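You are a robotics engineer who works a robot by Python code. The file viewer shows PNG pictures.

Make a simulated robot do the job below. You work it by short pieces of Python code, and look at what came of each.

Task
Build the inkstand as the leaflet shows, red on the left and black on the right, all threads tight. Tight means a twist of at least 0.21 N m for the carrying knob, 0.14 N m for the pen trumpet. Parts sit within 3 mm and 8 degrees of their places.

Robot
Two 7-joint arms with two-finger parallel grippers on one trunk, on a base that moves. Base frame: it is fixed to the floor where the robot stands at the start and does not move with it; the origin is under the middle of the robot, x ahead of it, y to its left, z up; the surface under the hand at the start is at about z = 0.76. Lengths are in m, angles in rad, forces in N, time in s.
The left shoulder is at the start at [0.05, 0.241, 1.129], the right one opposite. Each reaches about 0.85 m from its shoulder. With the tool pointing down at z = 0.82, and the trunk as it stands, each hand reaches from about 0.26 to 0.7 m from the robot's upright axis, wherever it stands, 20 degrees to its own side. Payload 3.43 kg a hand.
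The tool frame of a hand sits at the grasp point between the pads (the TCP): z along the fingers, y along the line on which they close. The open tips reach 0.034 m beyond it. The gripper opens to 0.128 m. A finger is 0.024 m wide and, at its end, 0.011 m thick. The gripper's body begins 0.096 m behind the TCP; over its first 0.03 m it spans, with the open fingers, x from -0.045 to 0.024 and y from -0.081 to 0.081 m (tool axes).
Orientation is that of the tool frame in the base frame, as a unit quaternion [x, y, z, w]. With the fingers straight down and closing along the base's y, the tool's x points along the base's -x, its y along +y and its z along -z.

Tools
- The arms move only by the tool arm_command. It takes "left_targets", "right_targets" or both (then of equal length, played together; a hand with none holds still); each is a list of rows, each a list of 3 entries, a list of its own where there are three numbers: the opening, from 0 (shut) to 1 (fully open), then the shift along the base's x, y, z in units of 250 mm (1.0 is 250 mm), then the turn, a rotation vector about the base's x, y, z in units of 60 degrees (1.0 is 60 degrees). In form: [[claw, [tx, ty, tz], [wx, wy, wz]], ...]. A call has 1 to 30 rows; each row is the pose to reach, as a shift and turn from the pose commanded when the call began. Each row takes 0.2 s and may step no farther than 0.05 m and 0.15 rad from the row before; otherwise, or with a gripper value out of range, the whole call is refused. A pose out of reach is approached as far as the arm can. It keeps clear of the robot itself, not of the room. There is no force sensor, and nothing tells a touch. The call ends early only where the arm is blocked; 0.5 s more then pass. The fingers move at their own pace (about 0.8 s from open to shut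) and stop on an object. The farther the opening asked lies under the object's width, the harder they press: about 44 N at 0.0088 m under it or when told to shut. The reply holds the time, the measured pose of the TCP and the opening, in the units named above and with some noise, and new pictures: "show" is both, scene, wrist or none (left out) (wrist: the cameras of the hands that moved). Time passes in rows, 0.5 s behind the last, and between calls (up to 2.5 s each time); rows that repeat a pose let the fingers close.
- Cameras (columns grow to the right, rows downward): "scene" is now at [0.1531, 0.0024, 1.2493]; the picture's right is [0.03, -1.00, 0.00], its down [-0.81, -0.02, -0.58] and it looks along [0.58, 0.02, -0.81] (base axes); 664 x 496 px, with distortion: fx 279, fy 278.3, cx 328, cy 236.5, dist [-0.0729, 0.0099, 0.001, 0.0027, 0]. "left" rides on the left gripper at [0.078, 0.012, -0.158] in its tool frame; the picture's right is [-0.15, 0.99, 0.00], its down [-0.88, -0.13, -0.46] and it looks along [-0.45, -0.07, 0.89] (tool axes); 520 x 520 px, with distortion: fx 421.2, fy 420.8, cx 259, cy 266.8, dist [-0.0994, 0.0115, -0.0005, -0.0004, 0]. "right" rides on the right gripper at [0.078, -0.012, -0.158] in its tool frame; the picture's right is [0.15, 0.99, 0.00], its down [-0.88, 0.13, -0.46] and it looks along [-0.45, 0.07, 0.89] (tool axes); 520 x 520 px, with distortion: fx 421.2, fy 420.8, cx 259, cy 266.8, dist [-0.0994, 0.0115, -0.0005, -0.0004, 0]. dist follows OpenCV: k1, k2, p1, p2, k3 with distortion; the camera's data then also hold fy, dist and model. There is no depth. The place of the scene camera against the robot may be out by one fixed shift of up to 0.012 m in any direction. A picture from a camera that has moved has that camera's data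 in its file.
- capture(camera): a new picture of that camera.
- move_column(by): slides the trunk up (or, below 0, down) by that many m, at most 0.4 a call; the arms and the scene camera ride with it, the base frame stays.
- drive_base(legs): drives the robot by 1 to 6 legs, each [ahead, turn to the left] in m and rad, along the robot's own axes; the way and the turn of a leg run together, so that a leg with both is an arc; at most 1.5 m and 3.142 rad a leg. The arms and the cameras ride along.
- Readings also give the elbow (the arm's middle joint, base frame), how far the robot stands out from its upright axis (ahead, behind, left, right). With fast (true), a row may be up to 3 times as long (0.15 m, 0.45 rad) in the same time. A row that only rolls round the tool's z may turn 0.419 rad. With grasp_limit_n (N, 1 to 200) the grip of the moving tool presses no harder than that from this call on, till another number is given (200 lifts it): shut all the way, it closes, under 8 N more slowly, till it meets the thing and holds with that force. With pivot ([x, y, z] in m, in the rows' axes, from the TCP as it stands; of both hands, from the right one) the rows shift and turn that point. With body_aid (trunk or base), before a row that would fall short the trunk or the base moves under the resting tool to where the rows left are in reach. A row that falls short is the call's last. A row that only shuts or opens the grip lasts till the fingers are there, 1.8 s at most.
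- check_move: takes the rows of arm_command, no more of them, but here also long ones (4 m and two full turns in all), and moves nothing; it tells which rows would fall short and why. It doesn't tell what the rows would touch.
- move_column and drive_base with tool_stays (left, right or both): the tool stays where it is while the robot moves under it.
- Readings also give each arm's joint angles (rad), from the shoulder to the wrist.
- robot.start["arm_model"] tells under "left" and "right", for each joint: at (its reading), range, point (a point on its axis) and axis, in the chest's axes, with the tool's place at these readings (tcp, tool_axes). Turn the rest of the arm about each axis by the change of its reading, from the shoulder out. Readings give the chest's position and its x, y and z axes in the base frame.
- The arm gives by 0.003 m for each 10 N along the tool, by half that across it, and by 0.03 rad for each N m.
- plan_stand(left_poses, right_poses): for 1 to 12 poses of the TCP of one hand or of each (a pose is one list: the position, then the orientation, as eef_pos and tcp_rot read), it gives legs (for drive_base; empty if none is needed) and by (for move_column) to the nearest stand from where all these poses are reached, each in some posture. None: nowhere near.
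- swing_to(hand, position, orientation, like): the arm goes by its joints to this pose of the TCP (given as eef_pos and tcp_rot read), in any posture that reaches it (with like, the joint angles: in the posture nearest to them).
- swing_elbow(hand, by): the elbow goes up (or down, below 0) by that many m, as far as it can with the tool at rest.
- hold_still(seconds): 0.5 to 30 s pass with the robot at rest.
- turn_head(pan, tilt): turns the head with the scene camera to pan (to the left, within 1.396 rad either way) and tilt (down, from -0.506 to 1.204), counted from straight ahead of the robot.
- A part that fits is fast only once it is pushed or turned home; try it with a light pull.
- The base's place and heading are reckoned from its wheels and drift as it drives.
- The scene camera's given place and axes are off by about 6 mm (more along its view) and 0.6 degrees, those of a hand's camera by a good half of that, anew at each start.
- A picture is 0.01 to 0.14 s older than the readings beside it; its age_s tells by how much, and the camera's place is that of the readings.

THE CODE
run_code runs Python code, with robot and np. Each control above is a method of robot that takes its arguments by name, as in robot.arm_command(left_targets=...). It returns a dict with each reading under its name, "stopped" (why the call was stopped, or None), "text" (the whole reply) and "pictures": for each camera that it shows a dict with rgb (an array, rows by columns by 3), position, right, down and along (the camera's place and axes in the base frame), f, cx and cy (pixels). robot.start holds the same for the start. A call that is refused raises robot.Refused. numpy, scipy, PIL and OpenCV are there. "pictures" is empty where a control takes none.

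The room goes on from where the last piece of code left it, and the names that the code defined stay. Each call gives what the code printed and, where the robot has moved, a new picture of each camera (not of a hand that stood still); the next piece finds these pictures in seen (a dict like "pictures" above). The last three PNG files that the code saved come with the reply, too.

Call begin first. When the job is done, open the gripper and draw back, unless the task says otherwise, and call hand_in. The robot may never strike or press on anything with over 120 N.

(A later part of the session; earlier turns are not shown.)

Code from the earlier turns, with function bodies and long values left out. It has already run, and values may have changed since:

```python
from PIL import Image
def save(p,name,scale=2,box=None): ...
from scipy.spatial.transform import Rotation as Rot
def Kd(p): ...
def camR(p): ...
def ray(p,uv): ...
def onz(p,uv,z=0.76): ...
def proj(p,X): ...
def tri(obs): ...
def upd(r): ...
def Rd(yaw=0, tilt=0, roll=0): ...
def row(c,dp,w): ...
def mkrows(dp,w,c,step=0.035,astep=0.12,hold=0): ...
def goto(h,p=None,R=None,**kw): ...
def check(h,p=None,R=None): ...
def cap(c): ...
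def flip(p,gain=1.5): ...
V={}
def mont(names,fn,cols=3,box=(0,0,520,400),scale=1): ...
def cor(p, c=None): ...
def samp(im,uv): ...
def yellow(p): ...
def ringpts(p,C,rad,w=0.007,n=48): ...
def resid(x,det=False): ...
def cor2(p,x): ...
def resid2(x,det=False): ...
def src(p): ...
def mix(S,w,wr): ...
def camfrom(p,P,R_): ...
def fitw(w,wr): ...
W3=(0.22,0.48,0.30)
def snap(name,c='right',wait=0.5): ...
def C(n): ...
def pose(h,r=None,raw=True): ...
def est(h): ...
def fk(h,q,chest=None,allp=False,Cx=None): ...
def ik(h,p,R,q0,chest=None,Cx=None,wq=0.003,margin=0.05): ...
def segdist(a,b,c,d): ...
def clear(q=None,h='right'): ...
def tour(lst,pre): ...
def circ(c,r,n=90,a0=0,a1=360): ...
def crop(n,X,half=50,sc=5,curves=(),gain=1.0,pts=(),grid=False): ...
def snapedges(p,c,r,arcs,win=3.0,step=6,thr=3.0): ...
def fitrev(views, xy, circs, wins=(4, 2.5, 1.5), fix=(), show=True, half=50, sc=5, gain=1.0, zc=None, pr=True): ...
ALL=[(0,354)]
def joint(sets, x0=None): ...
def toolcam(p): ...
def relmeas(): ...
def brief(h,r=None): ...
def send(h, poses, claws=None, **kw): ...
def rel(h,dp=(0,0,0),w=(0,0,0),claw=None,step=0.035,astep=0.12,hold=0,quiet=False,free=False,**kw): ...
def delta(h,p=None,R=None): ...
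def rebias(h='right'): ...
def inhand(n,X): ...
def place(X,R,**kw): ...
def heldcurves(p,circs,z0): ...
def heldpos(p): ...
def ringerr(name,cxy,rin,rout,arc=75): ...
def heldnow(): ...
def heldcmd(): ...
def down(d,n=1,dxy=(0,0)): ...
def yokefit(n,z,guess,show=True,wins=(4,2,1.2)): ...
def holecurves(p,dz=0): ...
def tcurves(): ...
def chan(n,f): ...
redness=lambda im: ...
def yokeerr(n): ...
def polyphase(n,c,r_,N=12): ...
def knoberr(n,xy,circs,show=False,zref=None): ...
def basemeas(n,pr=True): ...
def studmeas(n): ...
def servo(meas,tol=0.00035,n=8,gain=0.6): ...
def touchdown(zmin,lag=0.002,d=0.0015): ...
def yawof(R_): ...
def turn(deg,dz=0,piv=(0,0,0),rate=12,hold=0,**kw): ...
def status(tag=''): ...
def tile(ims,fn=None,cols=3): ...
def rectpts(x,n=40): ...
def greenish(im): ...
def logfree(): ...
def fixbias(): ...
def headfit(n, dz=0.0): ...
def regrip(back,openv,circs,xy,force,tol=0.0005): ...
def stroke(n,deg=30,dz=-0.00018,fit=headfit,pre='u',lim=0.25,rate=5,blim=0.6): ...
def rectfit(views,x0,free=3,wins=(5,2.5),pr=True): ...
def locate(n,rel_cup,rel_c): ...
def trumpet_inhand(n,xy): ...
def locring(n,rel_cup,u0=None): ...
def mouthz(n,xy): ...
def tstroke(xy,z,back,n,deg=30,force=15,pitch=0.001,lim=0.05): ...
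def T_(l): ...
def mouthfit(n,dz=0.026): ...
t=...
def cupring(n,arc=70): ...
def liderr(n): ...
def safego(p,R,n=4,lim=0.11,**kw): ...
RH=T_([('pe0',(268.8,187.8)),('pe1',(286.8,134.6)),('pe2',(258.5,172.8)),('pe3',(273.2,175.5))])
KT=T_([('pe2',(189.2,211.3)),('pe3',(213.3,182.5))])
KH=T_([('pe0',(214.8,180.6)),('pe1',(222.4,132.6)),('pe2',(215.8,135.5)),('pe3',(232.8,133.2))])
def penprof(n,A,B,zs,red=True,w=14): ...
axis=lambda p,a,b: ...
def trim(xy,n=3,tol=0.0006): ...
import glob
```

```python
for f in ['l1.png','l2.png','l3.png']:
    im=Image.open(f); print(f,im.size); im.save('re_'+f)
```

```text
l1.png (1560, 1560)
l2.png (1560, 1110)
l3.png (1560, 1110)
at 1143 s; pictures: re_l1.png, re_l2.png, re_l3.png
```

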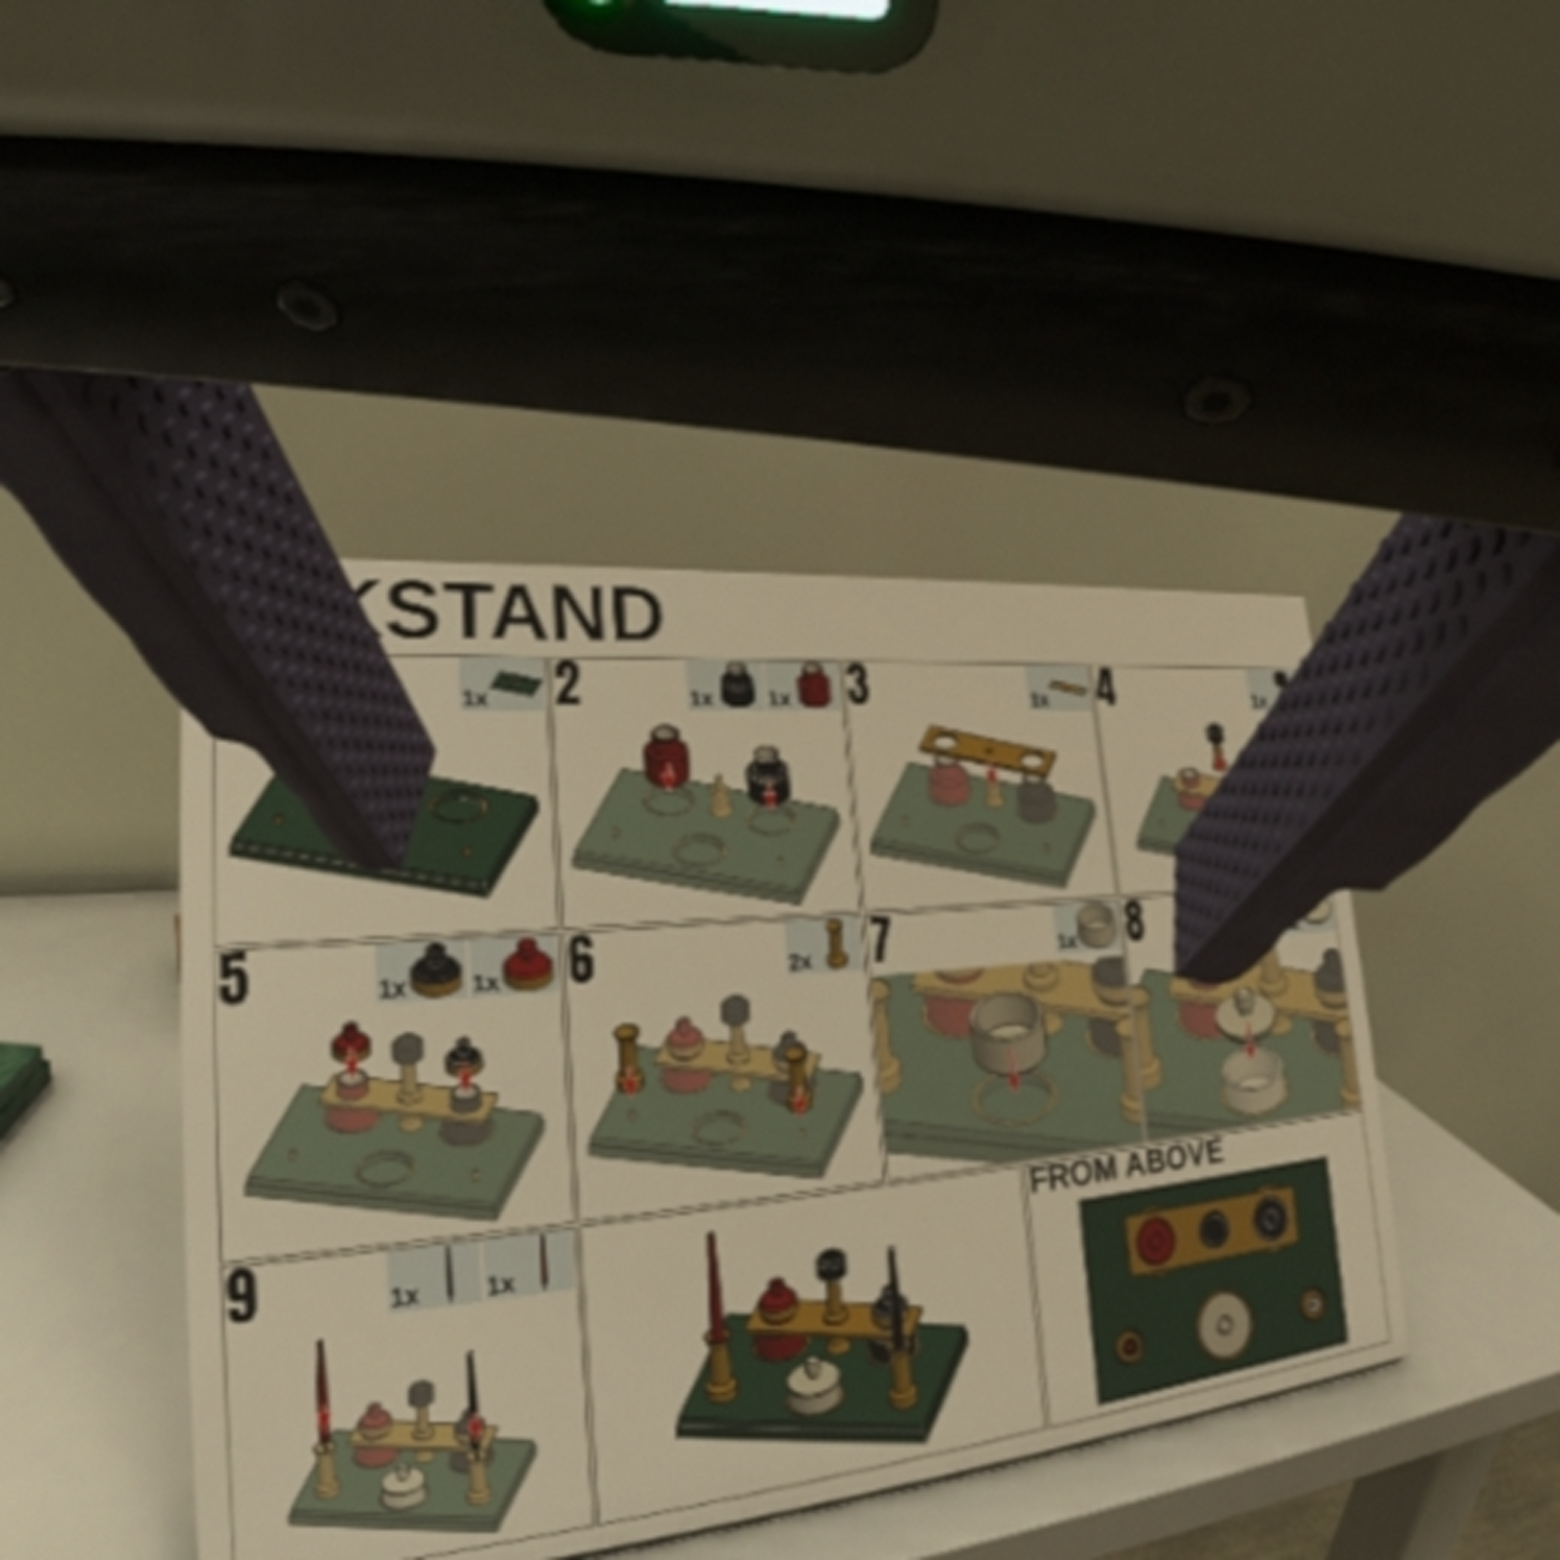

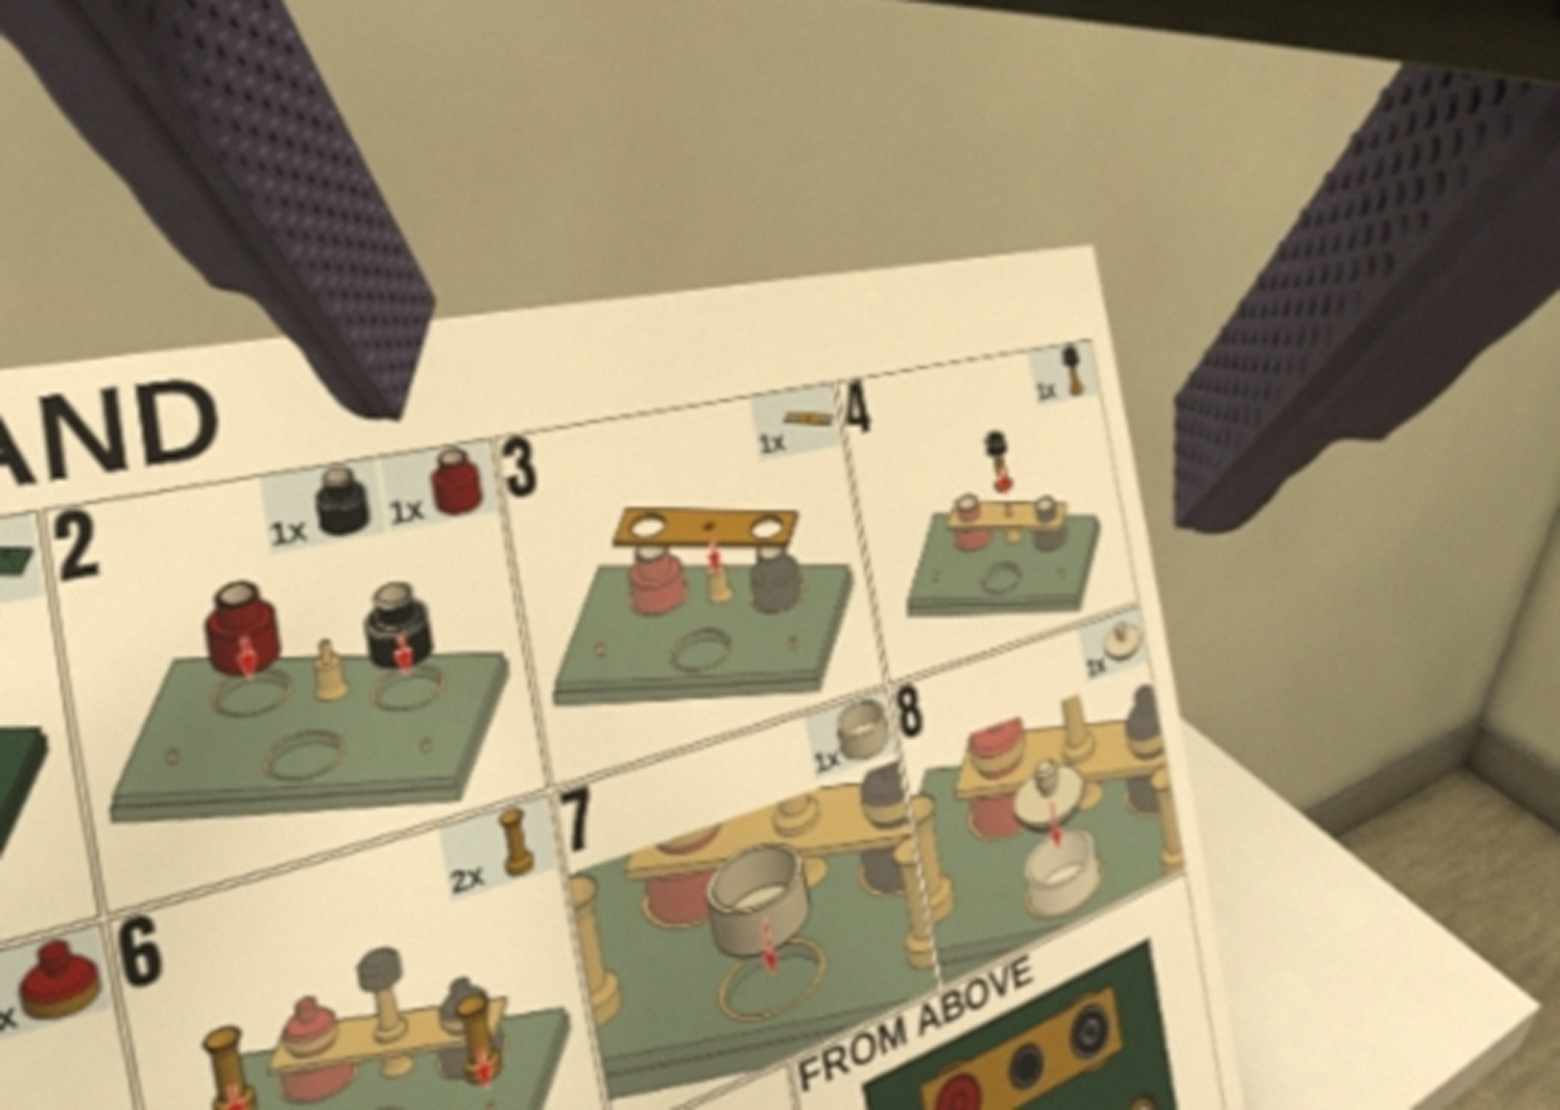

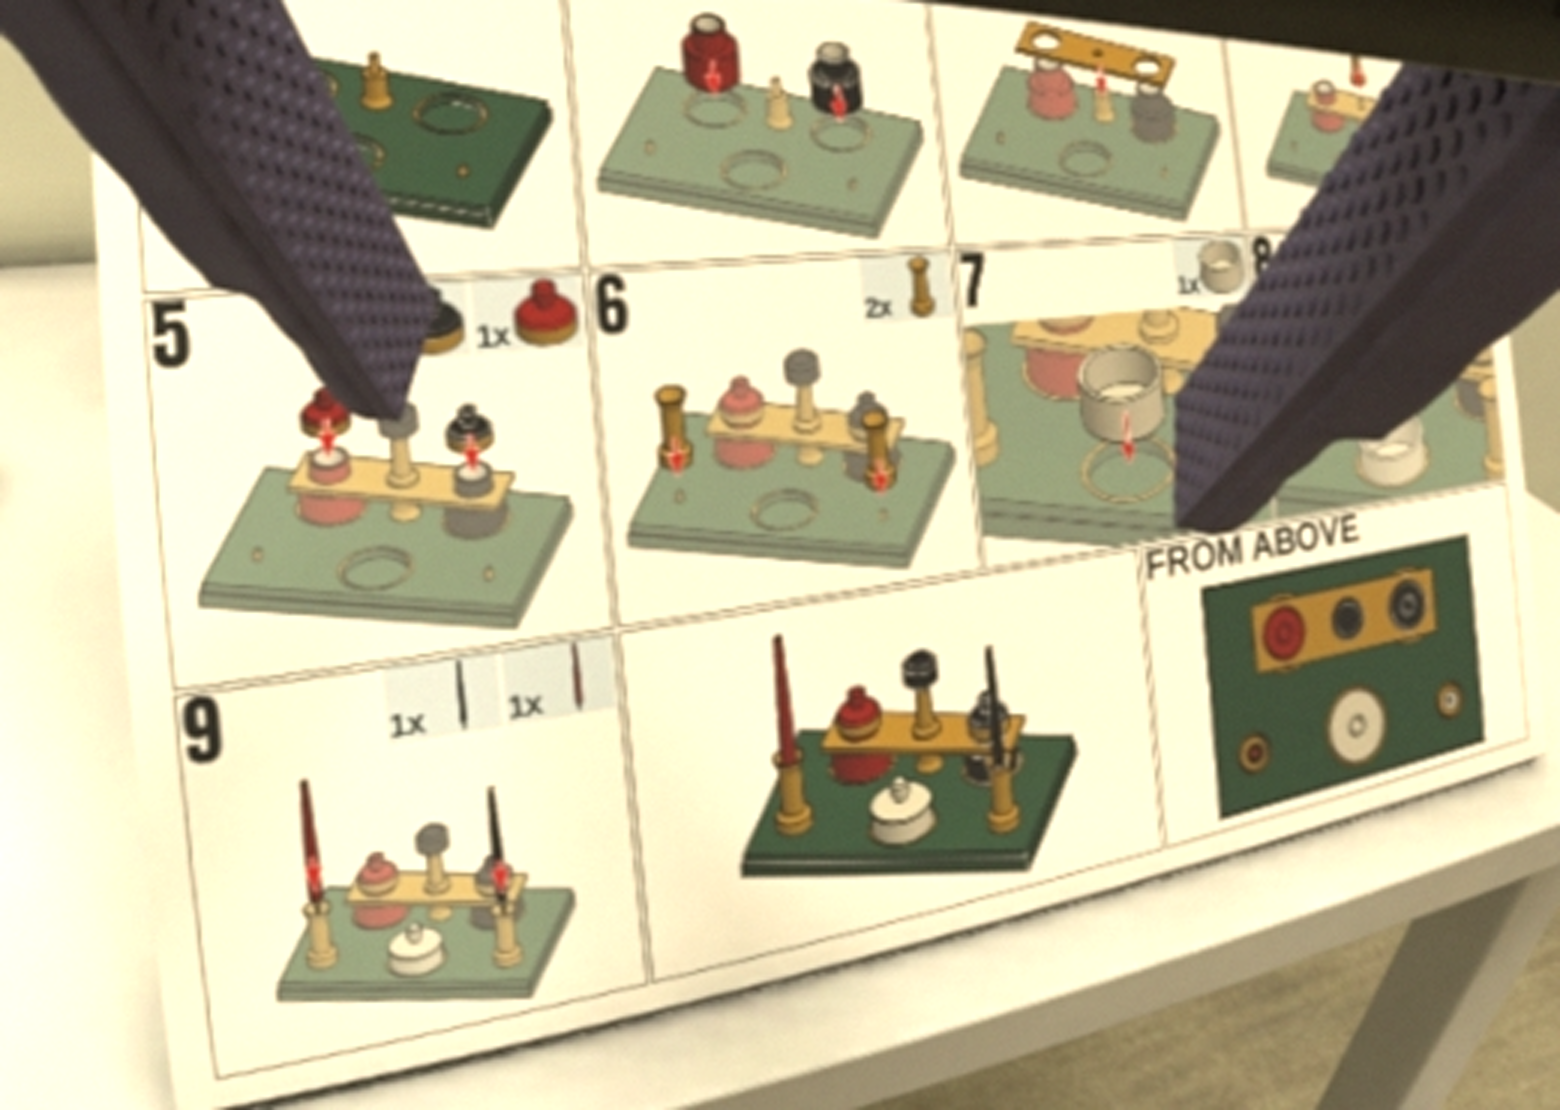

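```python
LT=np.array([0.5700,-0.1399])
safego((0.60,-0.20,1.03),Rd(-100),n=2)
safego((LT[0],LT[1],1.00),Rd(-10.4),n=2)
snap('pr6'); snap('pr6s','scene'); p=V['pr6']; status()
MC=[(0.844,0.0112,[(-70,70)]),(0.844,0.0124,[(-70,70)])]
x,ims=fitrev(['pr6'],LT,[(0.844,0.0124,ALL)],fix=('z','r'),wins=(3,2,1.2),half=50,sc=7,gain=0.6)
tile(ims+[crop(V['pr6s'],p['P']+[0,0,-0.09],50,7,[np.array(axis(p,-0.06,0.10))],gain=0.8)])
```

```text
r t 1146.2 [ 0.6012 -0.1989  1.0295] ypr -99.9 0.1 0.3 err mm [ 1.2  1.1 -0.5] deg [-0.16 -0.33  0.11] gap 0.0108 q [1.237, 1.363, -1.025, 1.95, -1.559, 1.799, -0.391] 
   clear ([np.float64(0.183), np.float64(0.183), np.float64(0.278)], array([ 0.4271, -0.4343,  1.1974]))
r t 1149.9 [ 0.5742 -0.1379  0.9987] ypr -10.3 -0.3 0.1 err mm [ 4.2  2.  -1.3] deg [0.11 0.28 0.08] gap 0.0108 q [1.206, 1.237, -1.084, 2.047, -1.607, 1.749, -1.744] 
   clear ([np.float64(0.166), np.float64(0.166), np.float64(0.328)], array([ 0.455 , -0.4078,  1.1828]))
 yaw -10.4 tcp [ 0.5739 -0.1382  0.9988] lag mm [ 3.9  1.7 -1.2] deg [ 0.05  0.25 -0.02] gap 0.0108 q7 -1.742
xy [ 0.5703 -0.1406] z,r [[0.844, 0.0124]] mad px 0.56 n 59
at 1151 s; pictures: scene, right, t055.png
```

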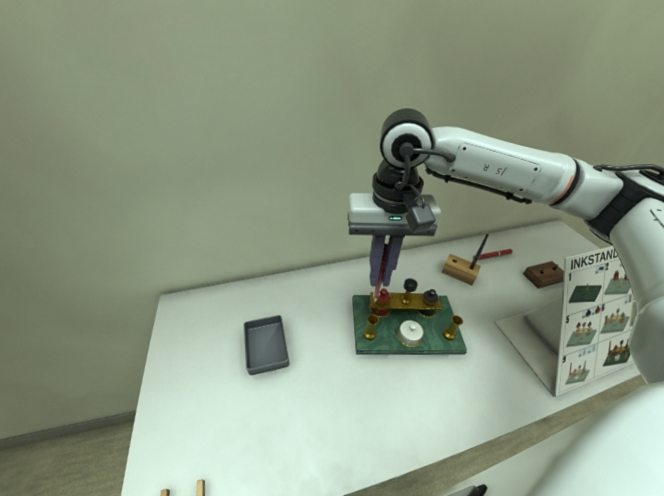

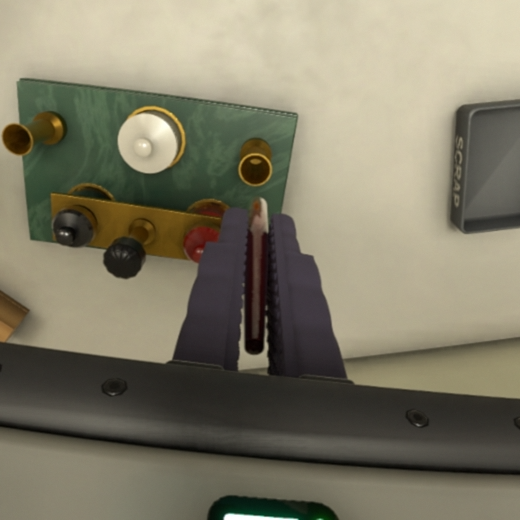

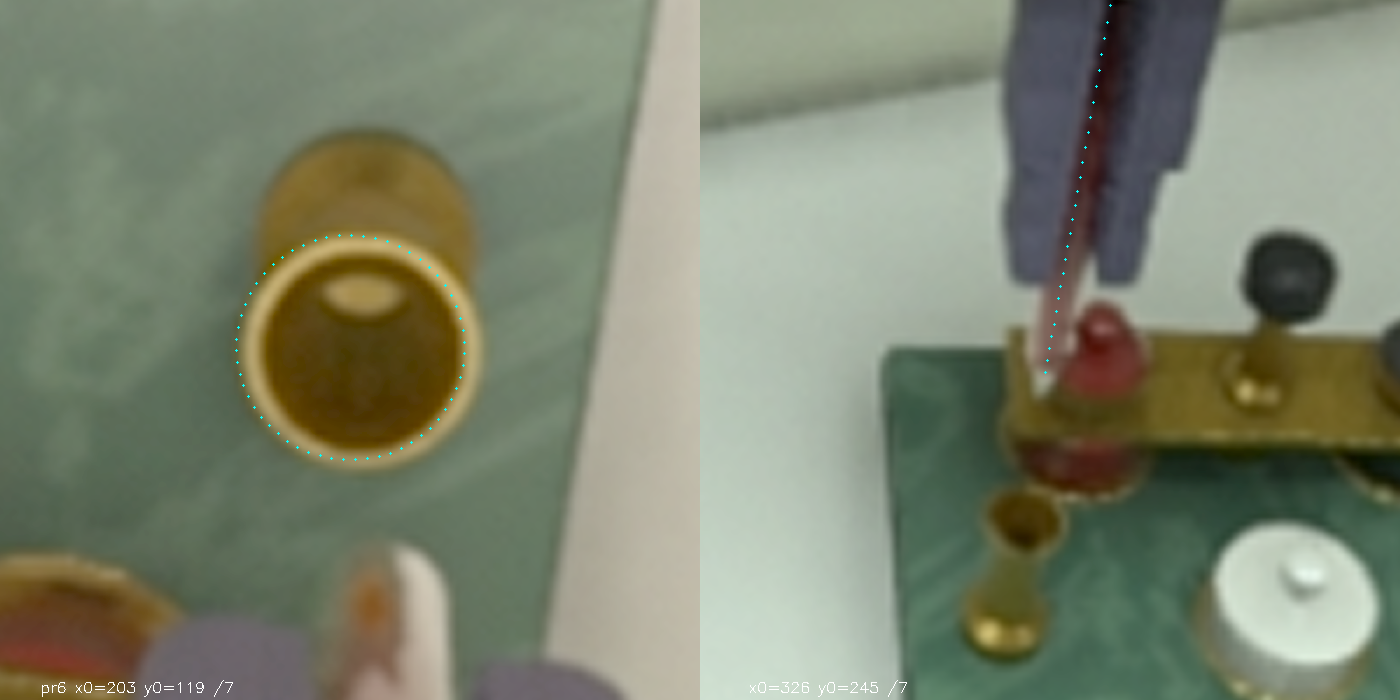

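```python
x,_=fitrev(['pr6'],onz(C('pr6'),(254.7,169.4),0.844)[:2],[(0.844,0.0134,ALL),(0.844,0.0112,ALL)],fix=('z',),wins=(1.5,1.2),show=False)
MR=(x[3],x[5]); LT=x[:2].copy()
def moutherr(n,xy,arc=95):
    p=V[n]
    x_,_=fitrev([n],xy,[(0.844,MR[0],[(-arc,arc)]),(0.844,MR[1],[(-arc,arc)])],fix=('z','r'),wins=(1.8,1.5,1.2),show=False,pr=False)
    ax=p['R'].apply([0,0,1]); a=p['P']+ax*(0.844-p['P'][2])/ax[2]
    return a,x_[:2]
P,_=est('right'); rel('right',(LT[0]-P[0],LT[1]-P[1],-0.03),step=0.01)
snap('tmp'); print(moutherr('tmp',LT))
rel('right',(0,0,-0.017),step=0.006); print(clear())
servo(lambda n:moutherr(n,LT),tol=0.0005,n=5)
snap('pr7s','scene'); p=V['tmp']; t=moutherr('tmp',LT)[1]
tile([crop('tmp',(LT[0],LT[1],0.844),50,7,[circ((t[0],t[1],0.844),MR[0],50),circ((t[0],t[1],0.844),MR[1],50),np.array(axis(p,0.03,0.11))],gain=0.6),crop(V['pr7s'],p['P']+[0,0,-0.09],50,7,[],gain=0.8)])
```

```text
xy [ 0.5708 -0.1394] z,r [[0.844, 0.0129], [0.844, 0.0109]] mad px 0.05 n 120
r t 1152.1 [ 0.5689 -0.1387  0.9696] ypr -10.4 -0.2 -0.1 err mm [ 2.   2.5 -0.4] deg [-0.04  0.26 -0.03] gap 0.0108 q [1.141, 1.253, -1.115, 2.068, -1.66, 1.674, -1.74] 
Traceback (most recent call last):
  File "code148", line 9, in <module>
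    snap('tmp'); print(moutherr('tmp',LT))
    ~~~~^^^^^^^
  File "code16", line 11, in snap
    p['P'],p['R']=mix(src(p),W3,W3)
                      ~~~^^^
  File "code15", line 6, in src
    Rc=Rot.from_matrix(camR(p))*MR[p['hand']].inv()
                                ~~^^^^^^^^^^^
TypeError: tuple indices must be integers or slices, not str
at 1153 s; pictures: scene, right
```

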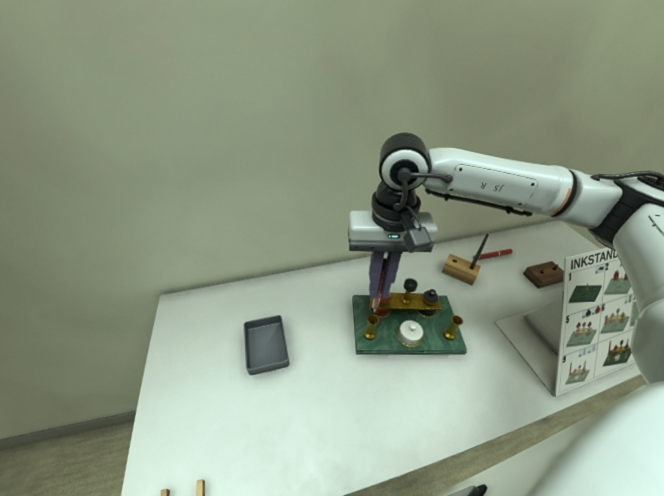

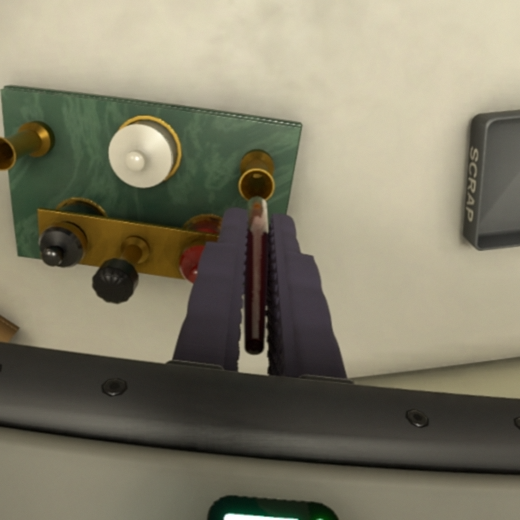

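```python
import linecache,re
MOUTH=MR
MR={'right':Rot.from_rotvec(np.radians([-22.345,-19.31,79.94])),'left':Rot.from_rotvec(np.radians([-19.9836,-23.3509,96.3375]))}
P_,R_=mix(src(V['pr6']),W3,W3); print(P_-V['pr6']['P'],np.degrees((R_*V['pr6']['R'].inv()).as_rotvec()))
assert np.linalg.norm(P_-V['pr6']['P'])<2e-4
def moutherr(n,xy,arc=95):
    p=V[n]
    x_,_=fitrev([n],xy,[(0.844,MOUTH[0],[(-arc,arc)]),(0.844,MOUTH[1],[(-arc,arc)])],fix=('z','r'),wins=(1.8,1.5,1.2),show=False,pr=False)
    ax=p['R'].apply([0,0,1]); a=p['P']+ax*(0.844-p['P'][2])/ax[2]
    return a,x_[:2]
snap('tmp'); print(moutherr('tmp',LT))
rel('right',(0.0005,0,-0.016),step=0.006); print(clear())
servo(lambda n:moutherr(n,LT),tol=0.0005,n=5)
snap('pr7s','scene'); p=V['tmp']; t=moutherr('tmp',LT)[1]
tile([crop('tmp',(LT[0],LT[1],0.844),50,7,[circ((t[0],t[1],0.844),MOUTH[0],50),circ((t[0],t[1],0.844),MOUTH[1],50),np.array(axis(p,0.03,0.11))],gain=0.6),crop(V['pr7s'],p['P']+[0,0,-0.09],50,7,[],gain=0.8)])
```

```text
[0. 0. 0.] [0. 0. 0.]
(array([ 0.5684, -0.1387,  0.844 ]), array([ 0.5706, -0.1392]))
r t 1154.0 [ 0.5692 -0.1396  0.9537] ypr -10.4 -0.3 -0.0 err mm [ 1.7  1.6 -0.3] deg [ 0.04  0.29 -0.04] gap 0.0108 q [1.108, 1.255, -1.131, 2.065, -1.689, 1.635, -1.745] 
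([np.float64(0.157), np.float64(0.157), np.float64(0.325)], array([ 0.4482, -0.4131,  1.1732]))
  held [ 0.5681 -0.1399  0.844 ] target [ 0.5705 -0.1397] err mm [2.42 0.22]
  held [ 0.5701 -0.1386  0.844 ] target [ 0.5704 -0.1391] err mm [ 0.3  -0.53]
  held [ 0.5701 -0.1389  0.844 ] target [ 0.5704 -0.1393] err mm [ 0.32 -0.39]
  held [ 0.5701 -0.1389  0.844 ] target [ 0.5704 -0.1393] err mm [ 0.33 -0.39]
  held [ 0.571  -0.1403  0.844 ] target [ 0.5704 -0.1395] err mm [-0.67  0.82]
at 1158 s; pictures: scene, right, t056.png
```

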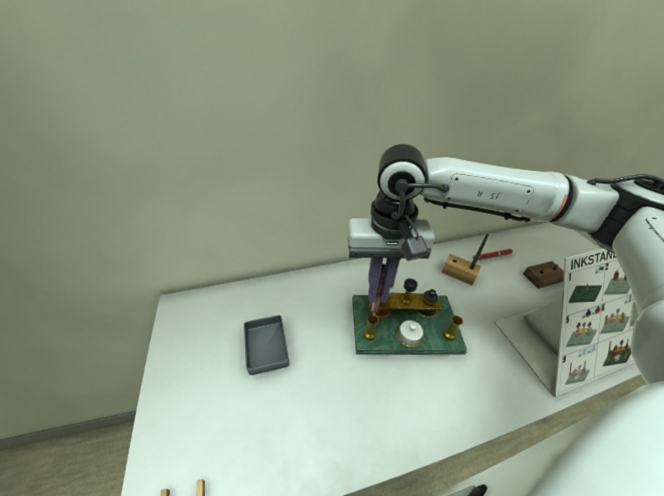

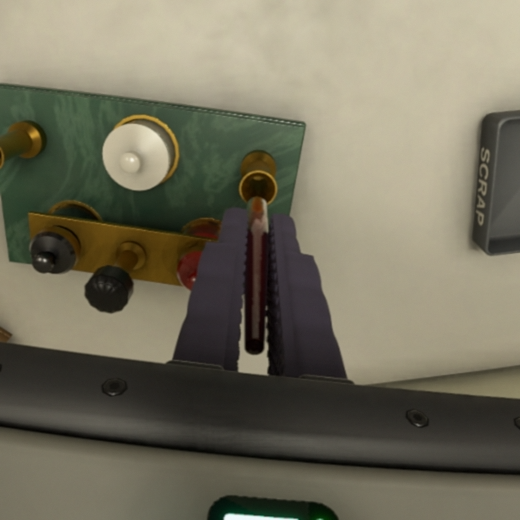

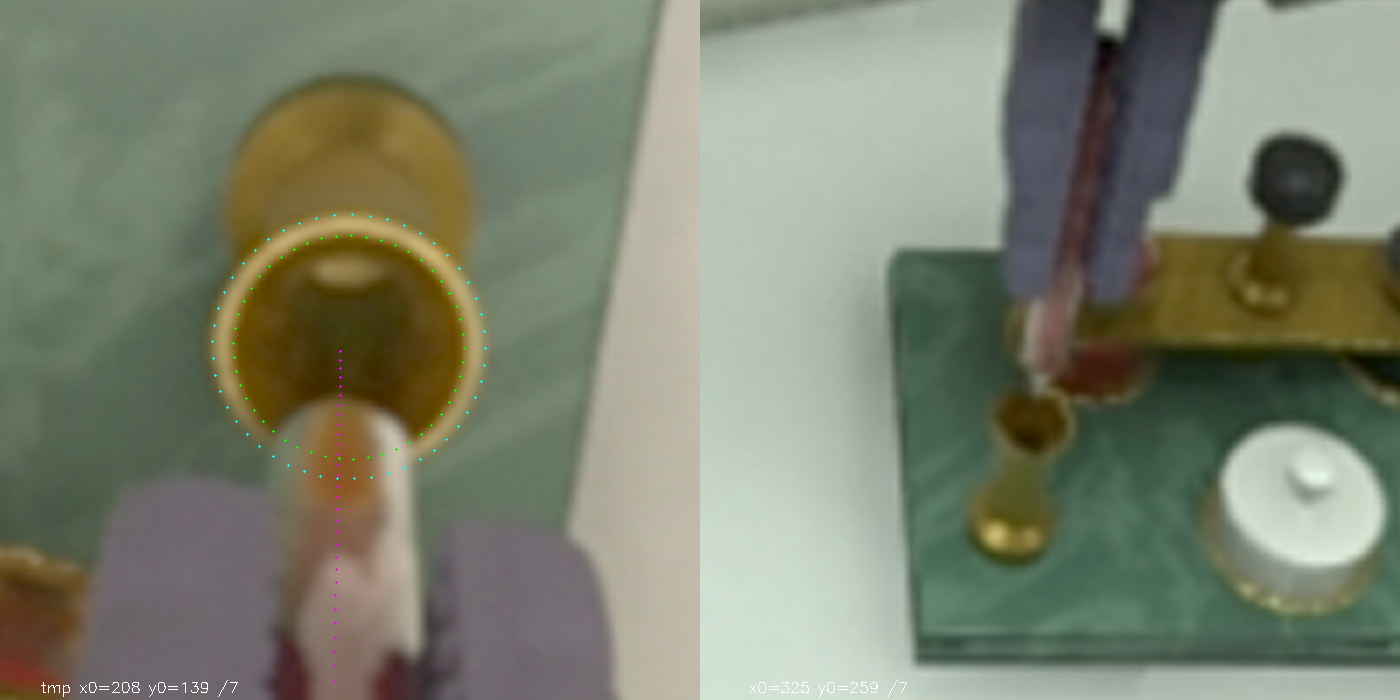

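```python
OFF=np.array([0,0,0.097]); UP=np.array([0,0,-1.0])
rel('right',(-0.0004,0.0003,-0.012),step=0.004,quiet=True)
hit=touchdown(0.812,lag=0.0012,d=0.003)
snap('pr8'); print(moutherr('pr8',LT))
if not hit: hit=touchdown(0.785,lag=0.0012,d=0.0015)
print(hit); snap('pr9'); snap('pr9s','scene'); print(moutherr('pr9',LT)); status(); p=V['pr9']
tile([crop('pr8',(256,270),100,3,[np.array(axis(p,-0.056,0.097))],gain=0.6),crop('pr9',(256,270),100,3,[np.array(axis(p,-0.056,0.097))],gain=0.6)])
tile([crop(V['pr9s'],p['P']+[0,0,-0.05],50,7,[],gain=0.8)])
```

```text
held [ 0.5717 -0.1398  0.8416] cmd [ 0.569  -0.1415  0.842 ] lag mm [ 2.7  1.7 -0.4] gap 0.0108
  held [ 0.572  -0.1399  0.8388] cmd [ 0.569  -0.1415  0.839 ] lag mm [ 2.9  1.6 -0.2] gap 0.0108
  held [ 0.5712 -0.1401  0.8351] cmd [ 0.569  -0.1415  0.836 ] lag mm [ 2.2  1.4 -0.9] gap 0.0108
  held [ 0.5717 -0.1404  0.8321] cmd [ 0.569  -0.1415  0.833 ] lag mm [ 2.6  1.  -0.9] gap 0.0108
  held [ 0.5717 -0.1388  0.8289] cmd [ 0.569  -0.1415  0.83  ] lag mm [ 2.7  2.7 -1.1] gap 0.0108
  held [ 0.5718 -0.1393  0.8264] cmd [ 0.569  -0.1415  0.827 ] lag mm [ 2.8  2.2 -0.6] gap 0.0108
  held [ 0.5716 -0.1398  0.8236] cmd [ 0.569  -0.1415  0.824 ] lag mm [ 2.6  1.7 -0.4] gap 0.0108
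  held [ 0.5708 -0.1394  0.8207] cmd [ 0.569  -0.1415  0.821 ] lag mm [ 1.8  2.1 -0.3] gap 0.0108
  held [ 0.5711 -0.1389  0.8168] cmd [ 0.569  -0.1415  0.818 ] lag mm [ 2.1  2.6 -1.2] gap 0.0108
  held [ 0.571  -0.1395  0.8147] cmd [ 0.569  -0.1415  0.815 ] lag mm [ 1.9  1.9 -0.3] gap 0.0108
  held [ 0.5717 -0.1398  0.8125] cmd [ 0.569  -0.1415  0.812 ] lag mm [2.6 1.6 0.5] gap 0.0108
(array([ 0.571 , -0.1393,  0.844 ]), array([ 0.5707, -0.1392]))
  held [ 0.571  -0.1389  0.8106] cmd [ 0.569  -0.1415  0.8105] lag mm [2.  2.6 0.1] gap 0.0108
  held [ 0.571  -0.1393  0.8093] cmd [ 0.569  -0.1415  0.809 ] lag mm [2.  2.2 0.3] gap 0.0108
  held [ 0.5714 -0.1394  0.8071] cmd [ 0.569  -0.1415  0.8075] lag mm [ 2.3  2.1 -0.4] gap 0.0108
  held [ 0.5712 -0.1394  0.8056] cmd [ 0.569  -0.1415  0.806 ] lag mm [ 2.2  2.  -0.4] gap 0.0108
  held [ 0.5715 -0.1396  0.8037] cmd [ 0.569  -0.1415  0.8045] lag mm [ 2.5  1.9 -0.8] gap 0.0108
  held [ 0.5713 -0.1391  0.8018] cmd [ 0.569  -0.1415  0.803 ] lag mm [ 2.2  2.4 -1.2] gap 0.0108
  held [ 0.5713 -0.1392  0.8013] cmd [ 0.569  -0.1415  0.8015] lag mm [ 2.3  2.3 -0.2] gap 0.0108
  held [ 0.5712 -0.1402  0.799 ] cmd [ 0.569  -0.1415  0.8   ] lag mm [ 2.2  1.3 -1. ] gap 0.0108
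  held [ 0.5719 -0.1394  0.798 ] cmd [ 0.569  -0.1415  0.7985] lag mm [ 2.8  2.1 -0.5] gap 0.0108
  held [ 0.5708 -0.1397  0.7962] cmd [ 0.569  -0.1415  0.797 ] lag mm [ 1.7  1.8 -0.8] gap 0.0108
  held [ 0.5712 -0.1401  0.7959] cmd [ 0.569  -0.1415  0.7955] lag mm [2.1 1.4 0.4] gap 0.0108
  held [ 0.5707 -0.14    0.796 ] cmd [ 0.569  -0.1415  0.794 ] lag mm [1.7 1.4 2. ] gap 0.0108
True
(array([ 0.5695, -0.1402,  0.844 ]), array([ 0.5704, -0.1409]))
 yaw -10.4 tcp [ 0.5696 -0.1401  0.8925] lag mm [0.5 1.3 1.5] deg [-0.06  0.21 -0.04] gap 0.0108 q7 -1.761
at 1175 s; pictures: scene, right, t057.png, t058.png
```

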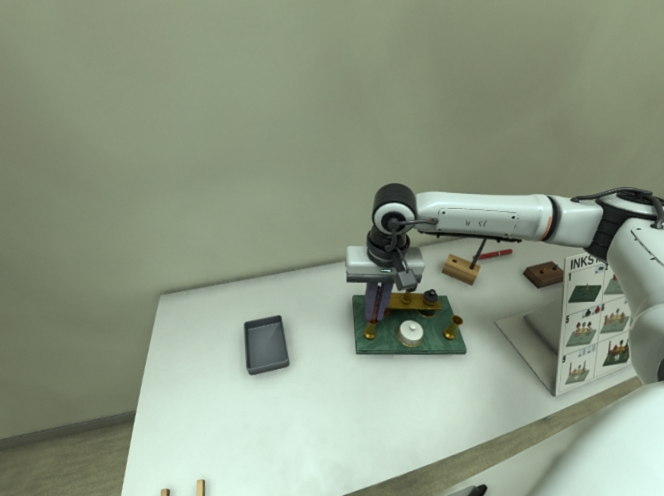

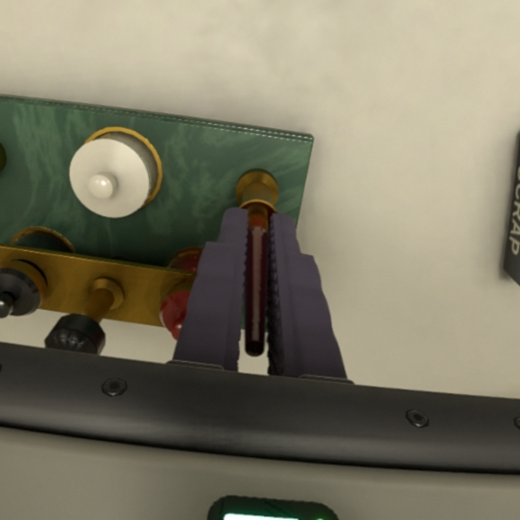

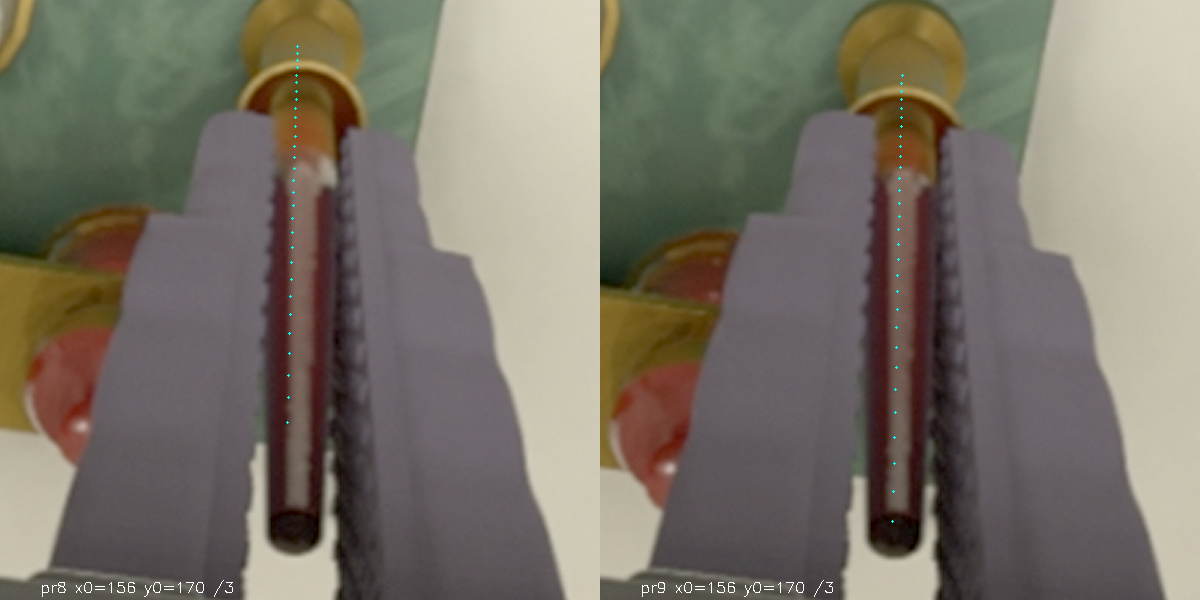

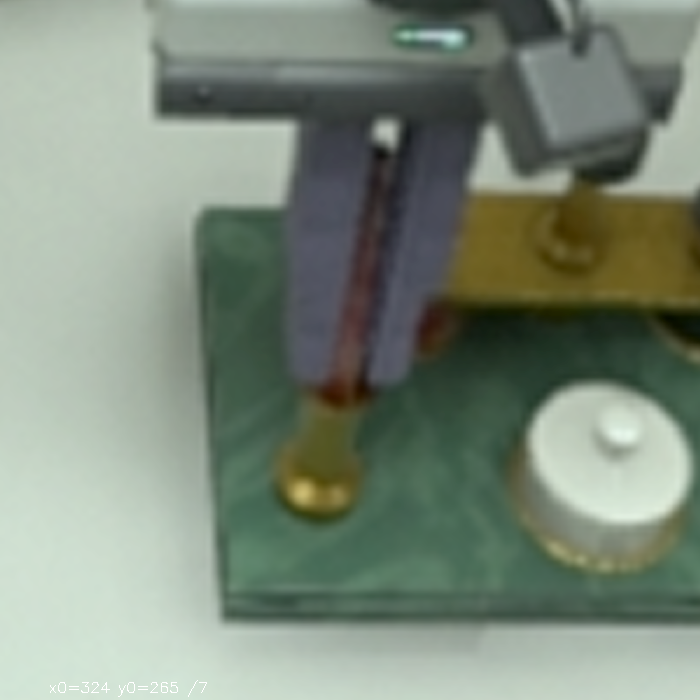

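```python
rel('right',(0,0,0.0015),quiet=True)
rel('right',claw=0.3,hold=4); snap('pr10')
rel('right',(0,0,0.06),step=0.012,quiet=True); snap('pr11')
rel('right',(0,0,0.08),step=0.02); snap('pr12'); print(clear())
mont(['pr10','pr11','pr12'],'m.png')
```

```text
r t 1176.6 [ 0.571  -0.1419  0.8924] ypr -10.4 -0.2 -0.1 err mm [ 2.  -0.5 -0.1] deg [-0.04  0.21  0.  ] gap 0.0387 q [0.99, 1.236, -1.196, 2.016, -1.808, 1.491, -1.766] 
r t 1180.1 [ 0.5704 -0.1417  1.0322] ypr -10.5 -0.0 0.1 err mm [ 1.4 -0.3 -0.3] deg [ 0.07  0.03 -0.06] gap 0.0387 q [1.239, 1.234, -1.009, 2.049, -1.552, 1.838, -1.731] 
([np.float64(0.171), np.float64(0.171), np.float64(0.323)], array([ 0.4543, -0.4075,  1.1878]))
at 1181 s; pictures: scene, right, m.png
```

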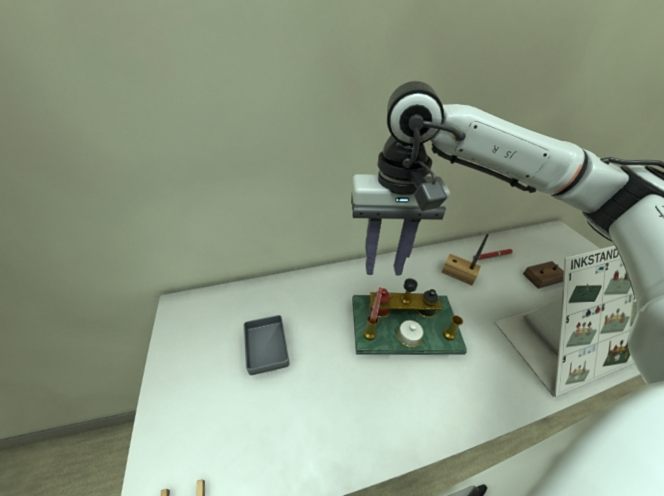

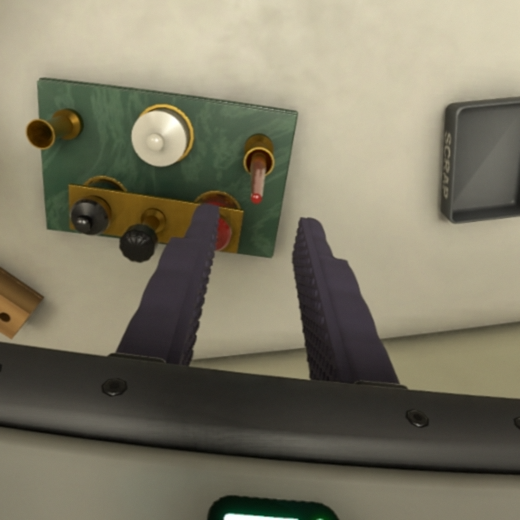

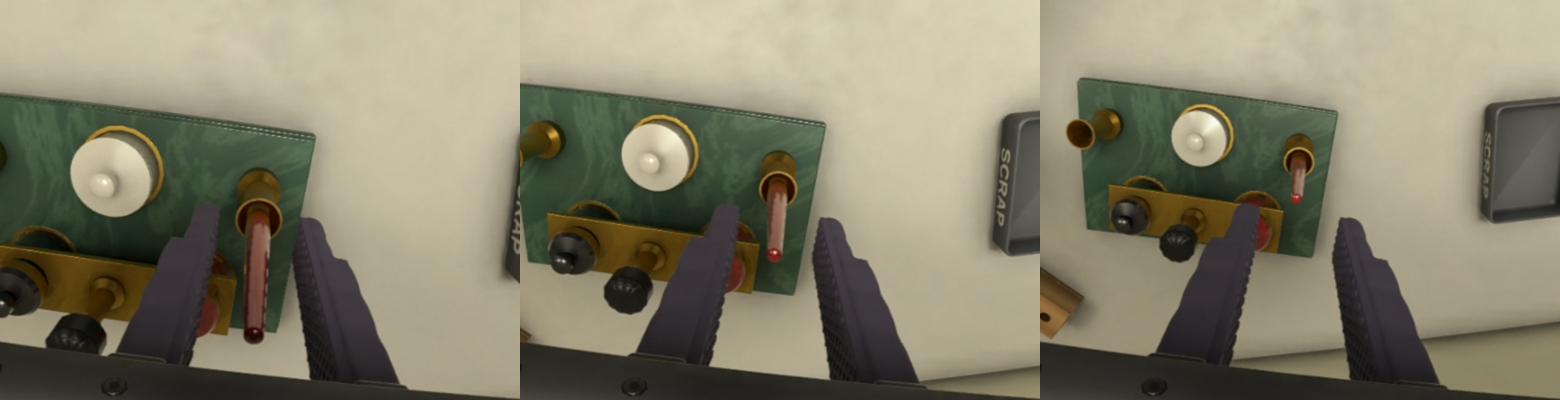

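```python
safego((0.64,-0.33,1.03),Rd(-60),n=3)
turn(-110,rate=15); turn(-110,rate=15); status(); print(clear())
KG=np.array([0.7108,-0.4785])
check('right',(KG[0],KG[1],0.975),Rd(42)); check('right',(KG[0],KG[1],0.862),Rd(42))
```

```text
r t 1183.8 [ 0.6422 -0.3296  1.0296] ypr -59.8 -0.0 0.2 err mm [ 2.2  0.4 -0.4] deg [ 0.1  -0.16  0.25] gap 0.0387 q [1.133, 1.566, -0.977, 1.679, -1.557, 1.723, -1.546] 
   clear ([np.float64(0.224), np.float64(0.209), np.float64(0.192)], array([ 0.3783, -0.4688,  1.2193]))
 yaw 80.0 tcp [ 0.6415 -0.3291  1.029 ] lag mm [ 1.5  0.9 -1. ] deg [ 0.01  0.11 -0.11] gap 0.0387 q7 2.302
([np.float64(0.222), np.float64(0.208), np.float64(0.192)], array([ 0.3797, -0.4681,  1.2181]))
every row is in reach
every row is in reach
at 1188 s; pictures: scene, right
```

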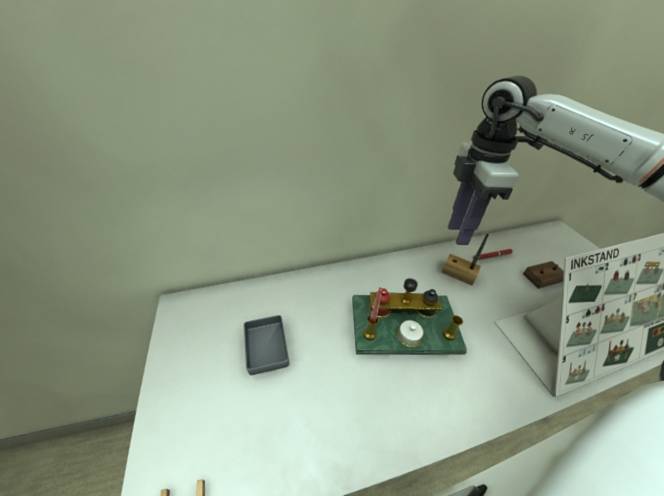

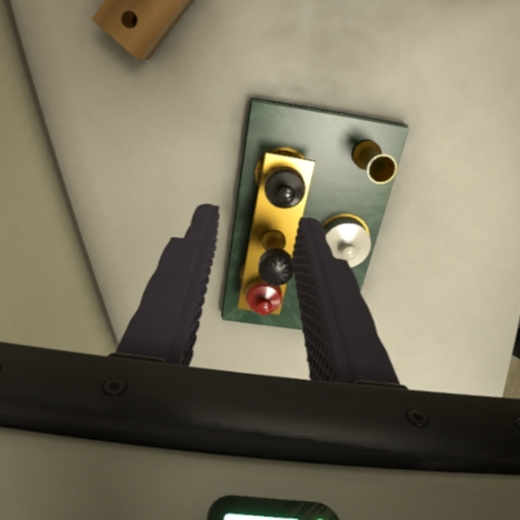

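```python
safego((KG[0]-0.001,KG[1]-0.002,0.98),Rd(42),n=3,claw=0.26)
r=upd(robot.swing_elbow(hand='right',by=0.035)); print(r['stopped'],r['right_joint angles'],clear())
snap('pk0'); p=V['pk0']; status()
tile([crop('pk0',(KG[0],KG[1],0.88),90,5,[np.array([RH,KT,KH]),np.array(axis(p,0,0.18))],gain=0.7,grid=True)])
```

```text
r t 1191.2 [ 0.7112 -0.48    0.9768] ypr 42.3 -0.1 0.1 err mm [ 1.4  0.5 -3.2] deg [-0.02  0.16  0.27] gap 0.033 q [1.014, 1.403, -0.859, 0.949, -1.738, 1.651, 2.351] 
   clear ([np.float64(0.183), np.float64(0.168), np.float64(0.209)], array([ 0.4138, -0.4446,  1.1926]))
None [1.012, 1.403, -0.859, 0.951, -1.737, 1.651, 2.351] ([np.float64(0.183), np.float64(0.168), np.float64(0.209)], array([ 0.4138, -0.4446,  1.1925]))
 yaw 42.0 tcp [ 0.7111 -0.4797  0.9765] lag mm [ 1.3  0.8 -3.5] deg [-0.05  0.15  0.35] gap 0.033 q7 2.351
at 1193 s; pictures: scene, right, t059.png
```

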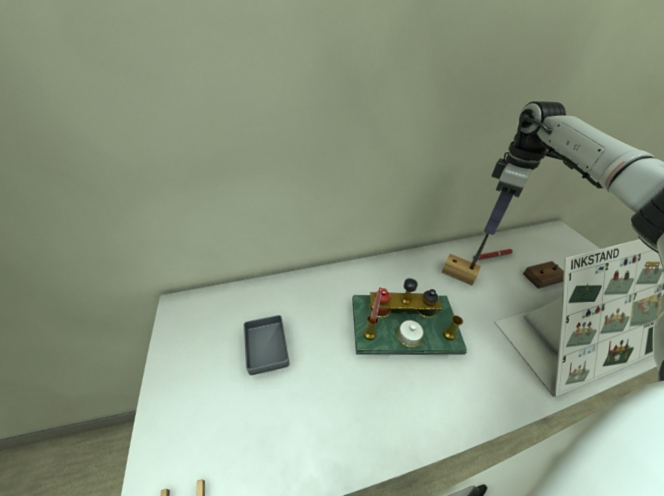

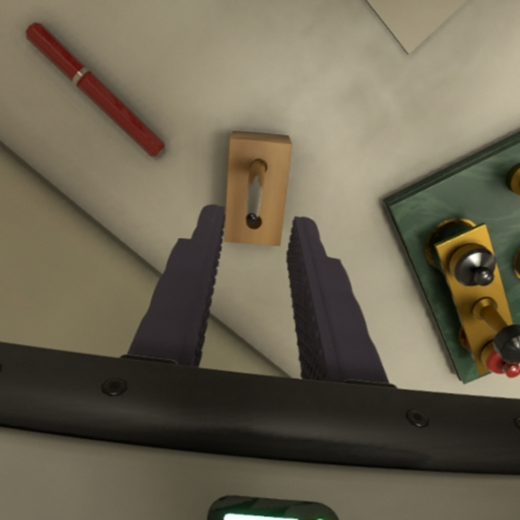

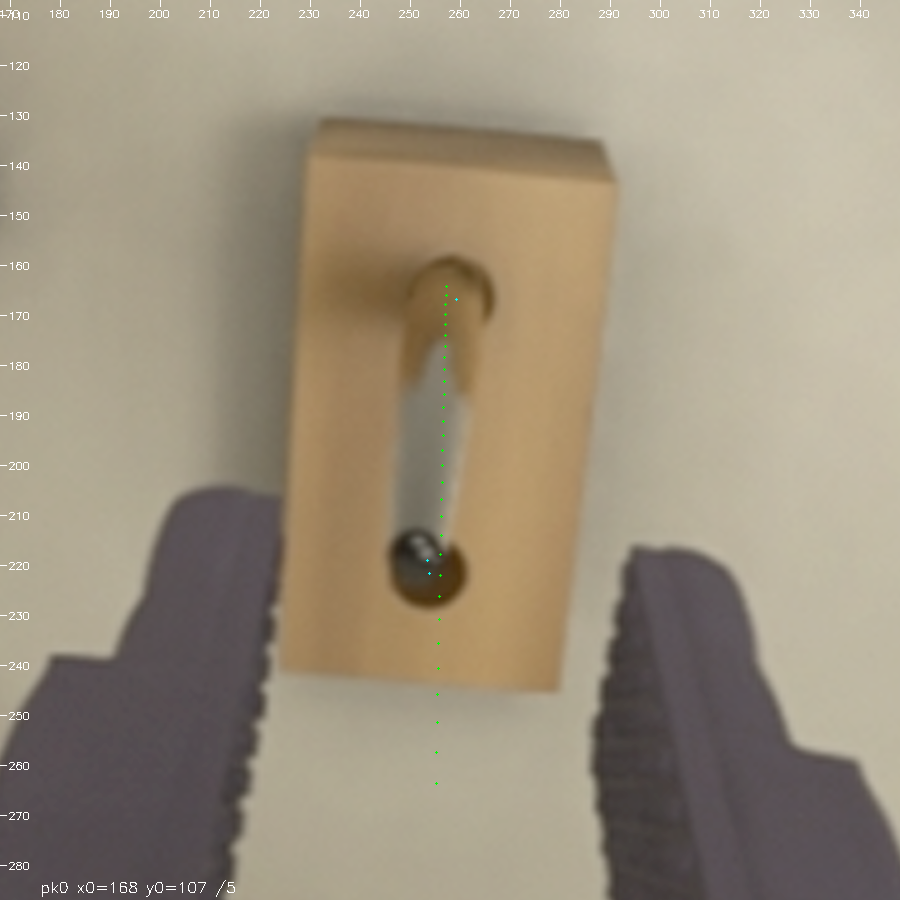

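```python
ok=safego((KG[0]-0.001,KG[1]-0.001,0.92),Rd(42),n=2,step=0.015,lim=0.115)
ok=ok and safego((KG[0]-0.001,KG[1]-0.001,0.866),Rd(42),n=3,step=0.01,lim=0.115)
trim(KG+[0.0002,-0.0002])
snap('pk1'); p=V['pk1']; status()
tile([crop('pk1',(255,255),110,4,[np.array([RH,KT,KH]),np.array(axis(p,-0.06,0.065))],gain=0.7,grid=True)])
```

```text
r t 1195.2 [ 0.7119 -0.4774  0.9188] ypr 42.3 -0.1 0.1 err mm [ 2.1  2.1 -1.2] deg [-0.05  0.13  0.28] gap 0.033 q [0.883, 1.381, -0.895, 0.929, -1.667, 1.497, 2.353] 
   clear ([np.float64(0.171), np.float64(0.142), np.float64(0.21)], array([ 0.4146, -0.4425,  1.1795]))
r t 1197.5 [ 0.7118 -0.4784  0.866 ] ypr 42.3 -0.0 -0.0 err mm [ 2.   1.1 -0. ] deg [-0.03  0.03  0.25] gap 0.033 q [0.794, 1.325, -0.92, 0.857, -1.63, 1.375, 2.323] 
STOP 3 ([np.float64(0.154), np.float64(0.114), np.float64(0.21)], array([ 0.42  , -0.4347,  1.1617]))
  err mm [-0.4 -0.6]
  err mm [-0.4 -0.5]
  err mm [0.3 1.2]
 yaw 42.0 tcp [ 0.7112 -0.4783  0.8659] lag mm [ 1.8  1.2 -0.1] deg [-0.04  0.15  0.32] gap 0.033 q7 2.323
at 1201 s; pictures: scene, right, t060.png
```

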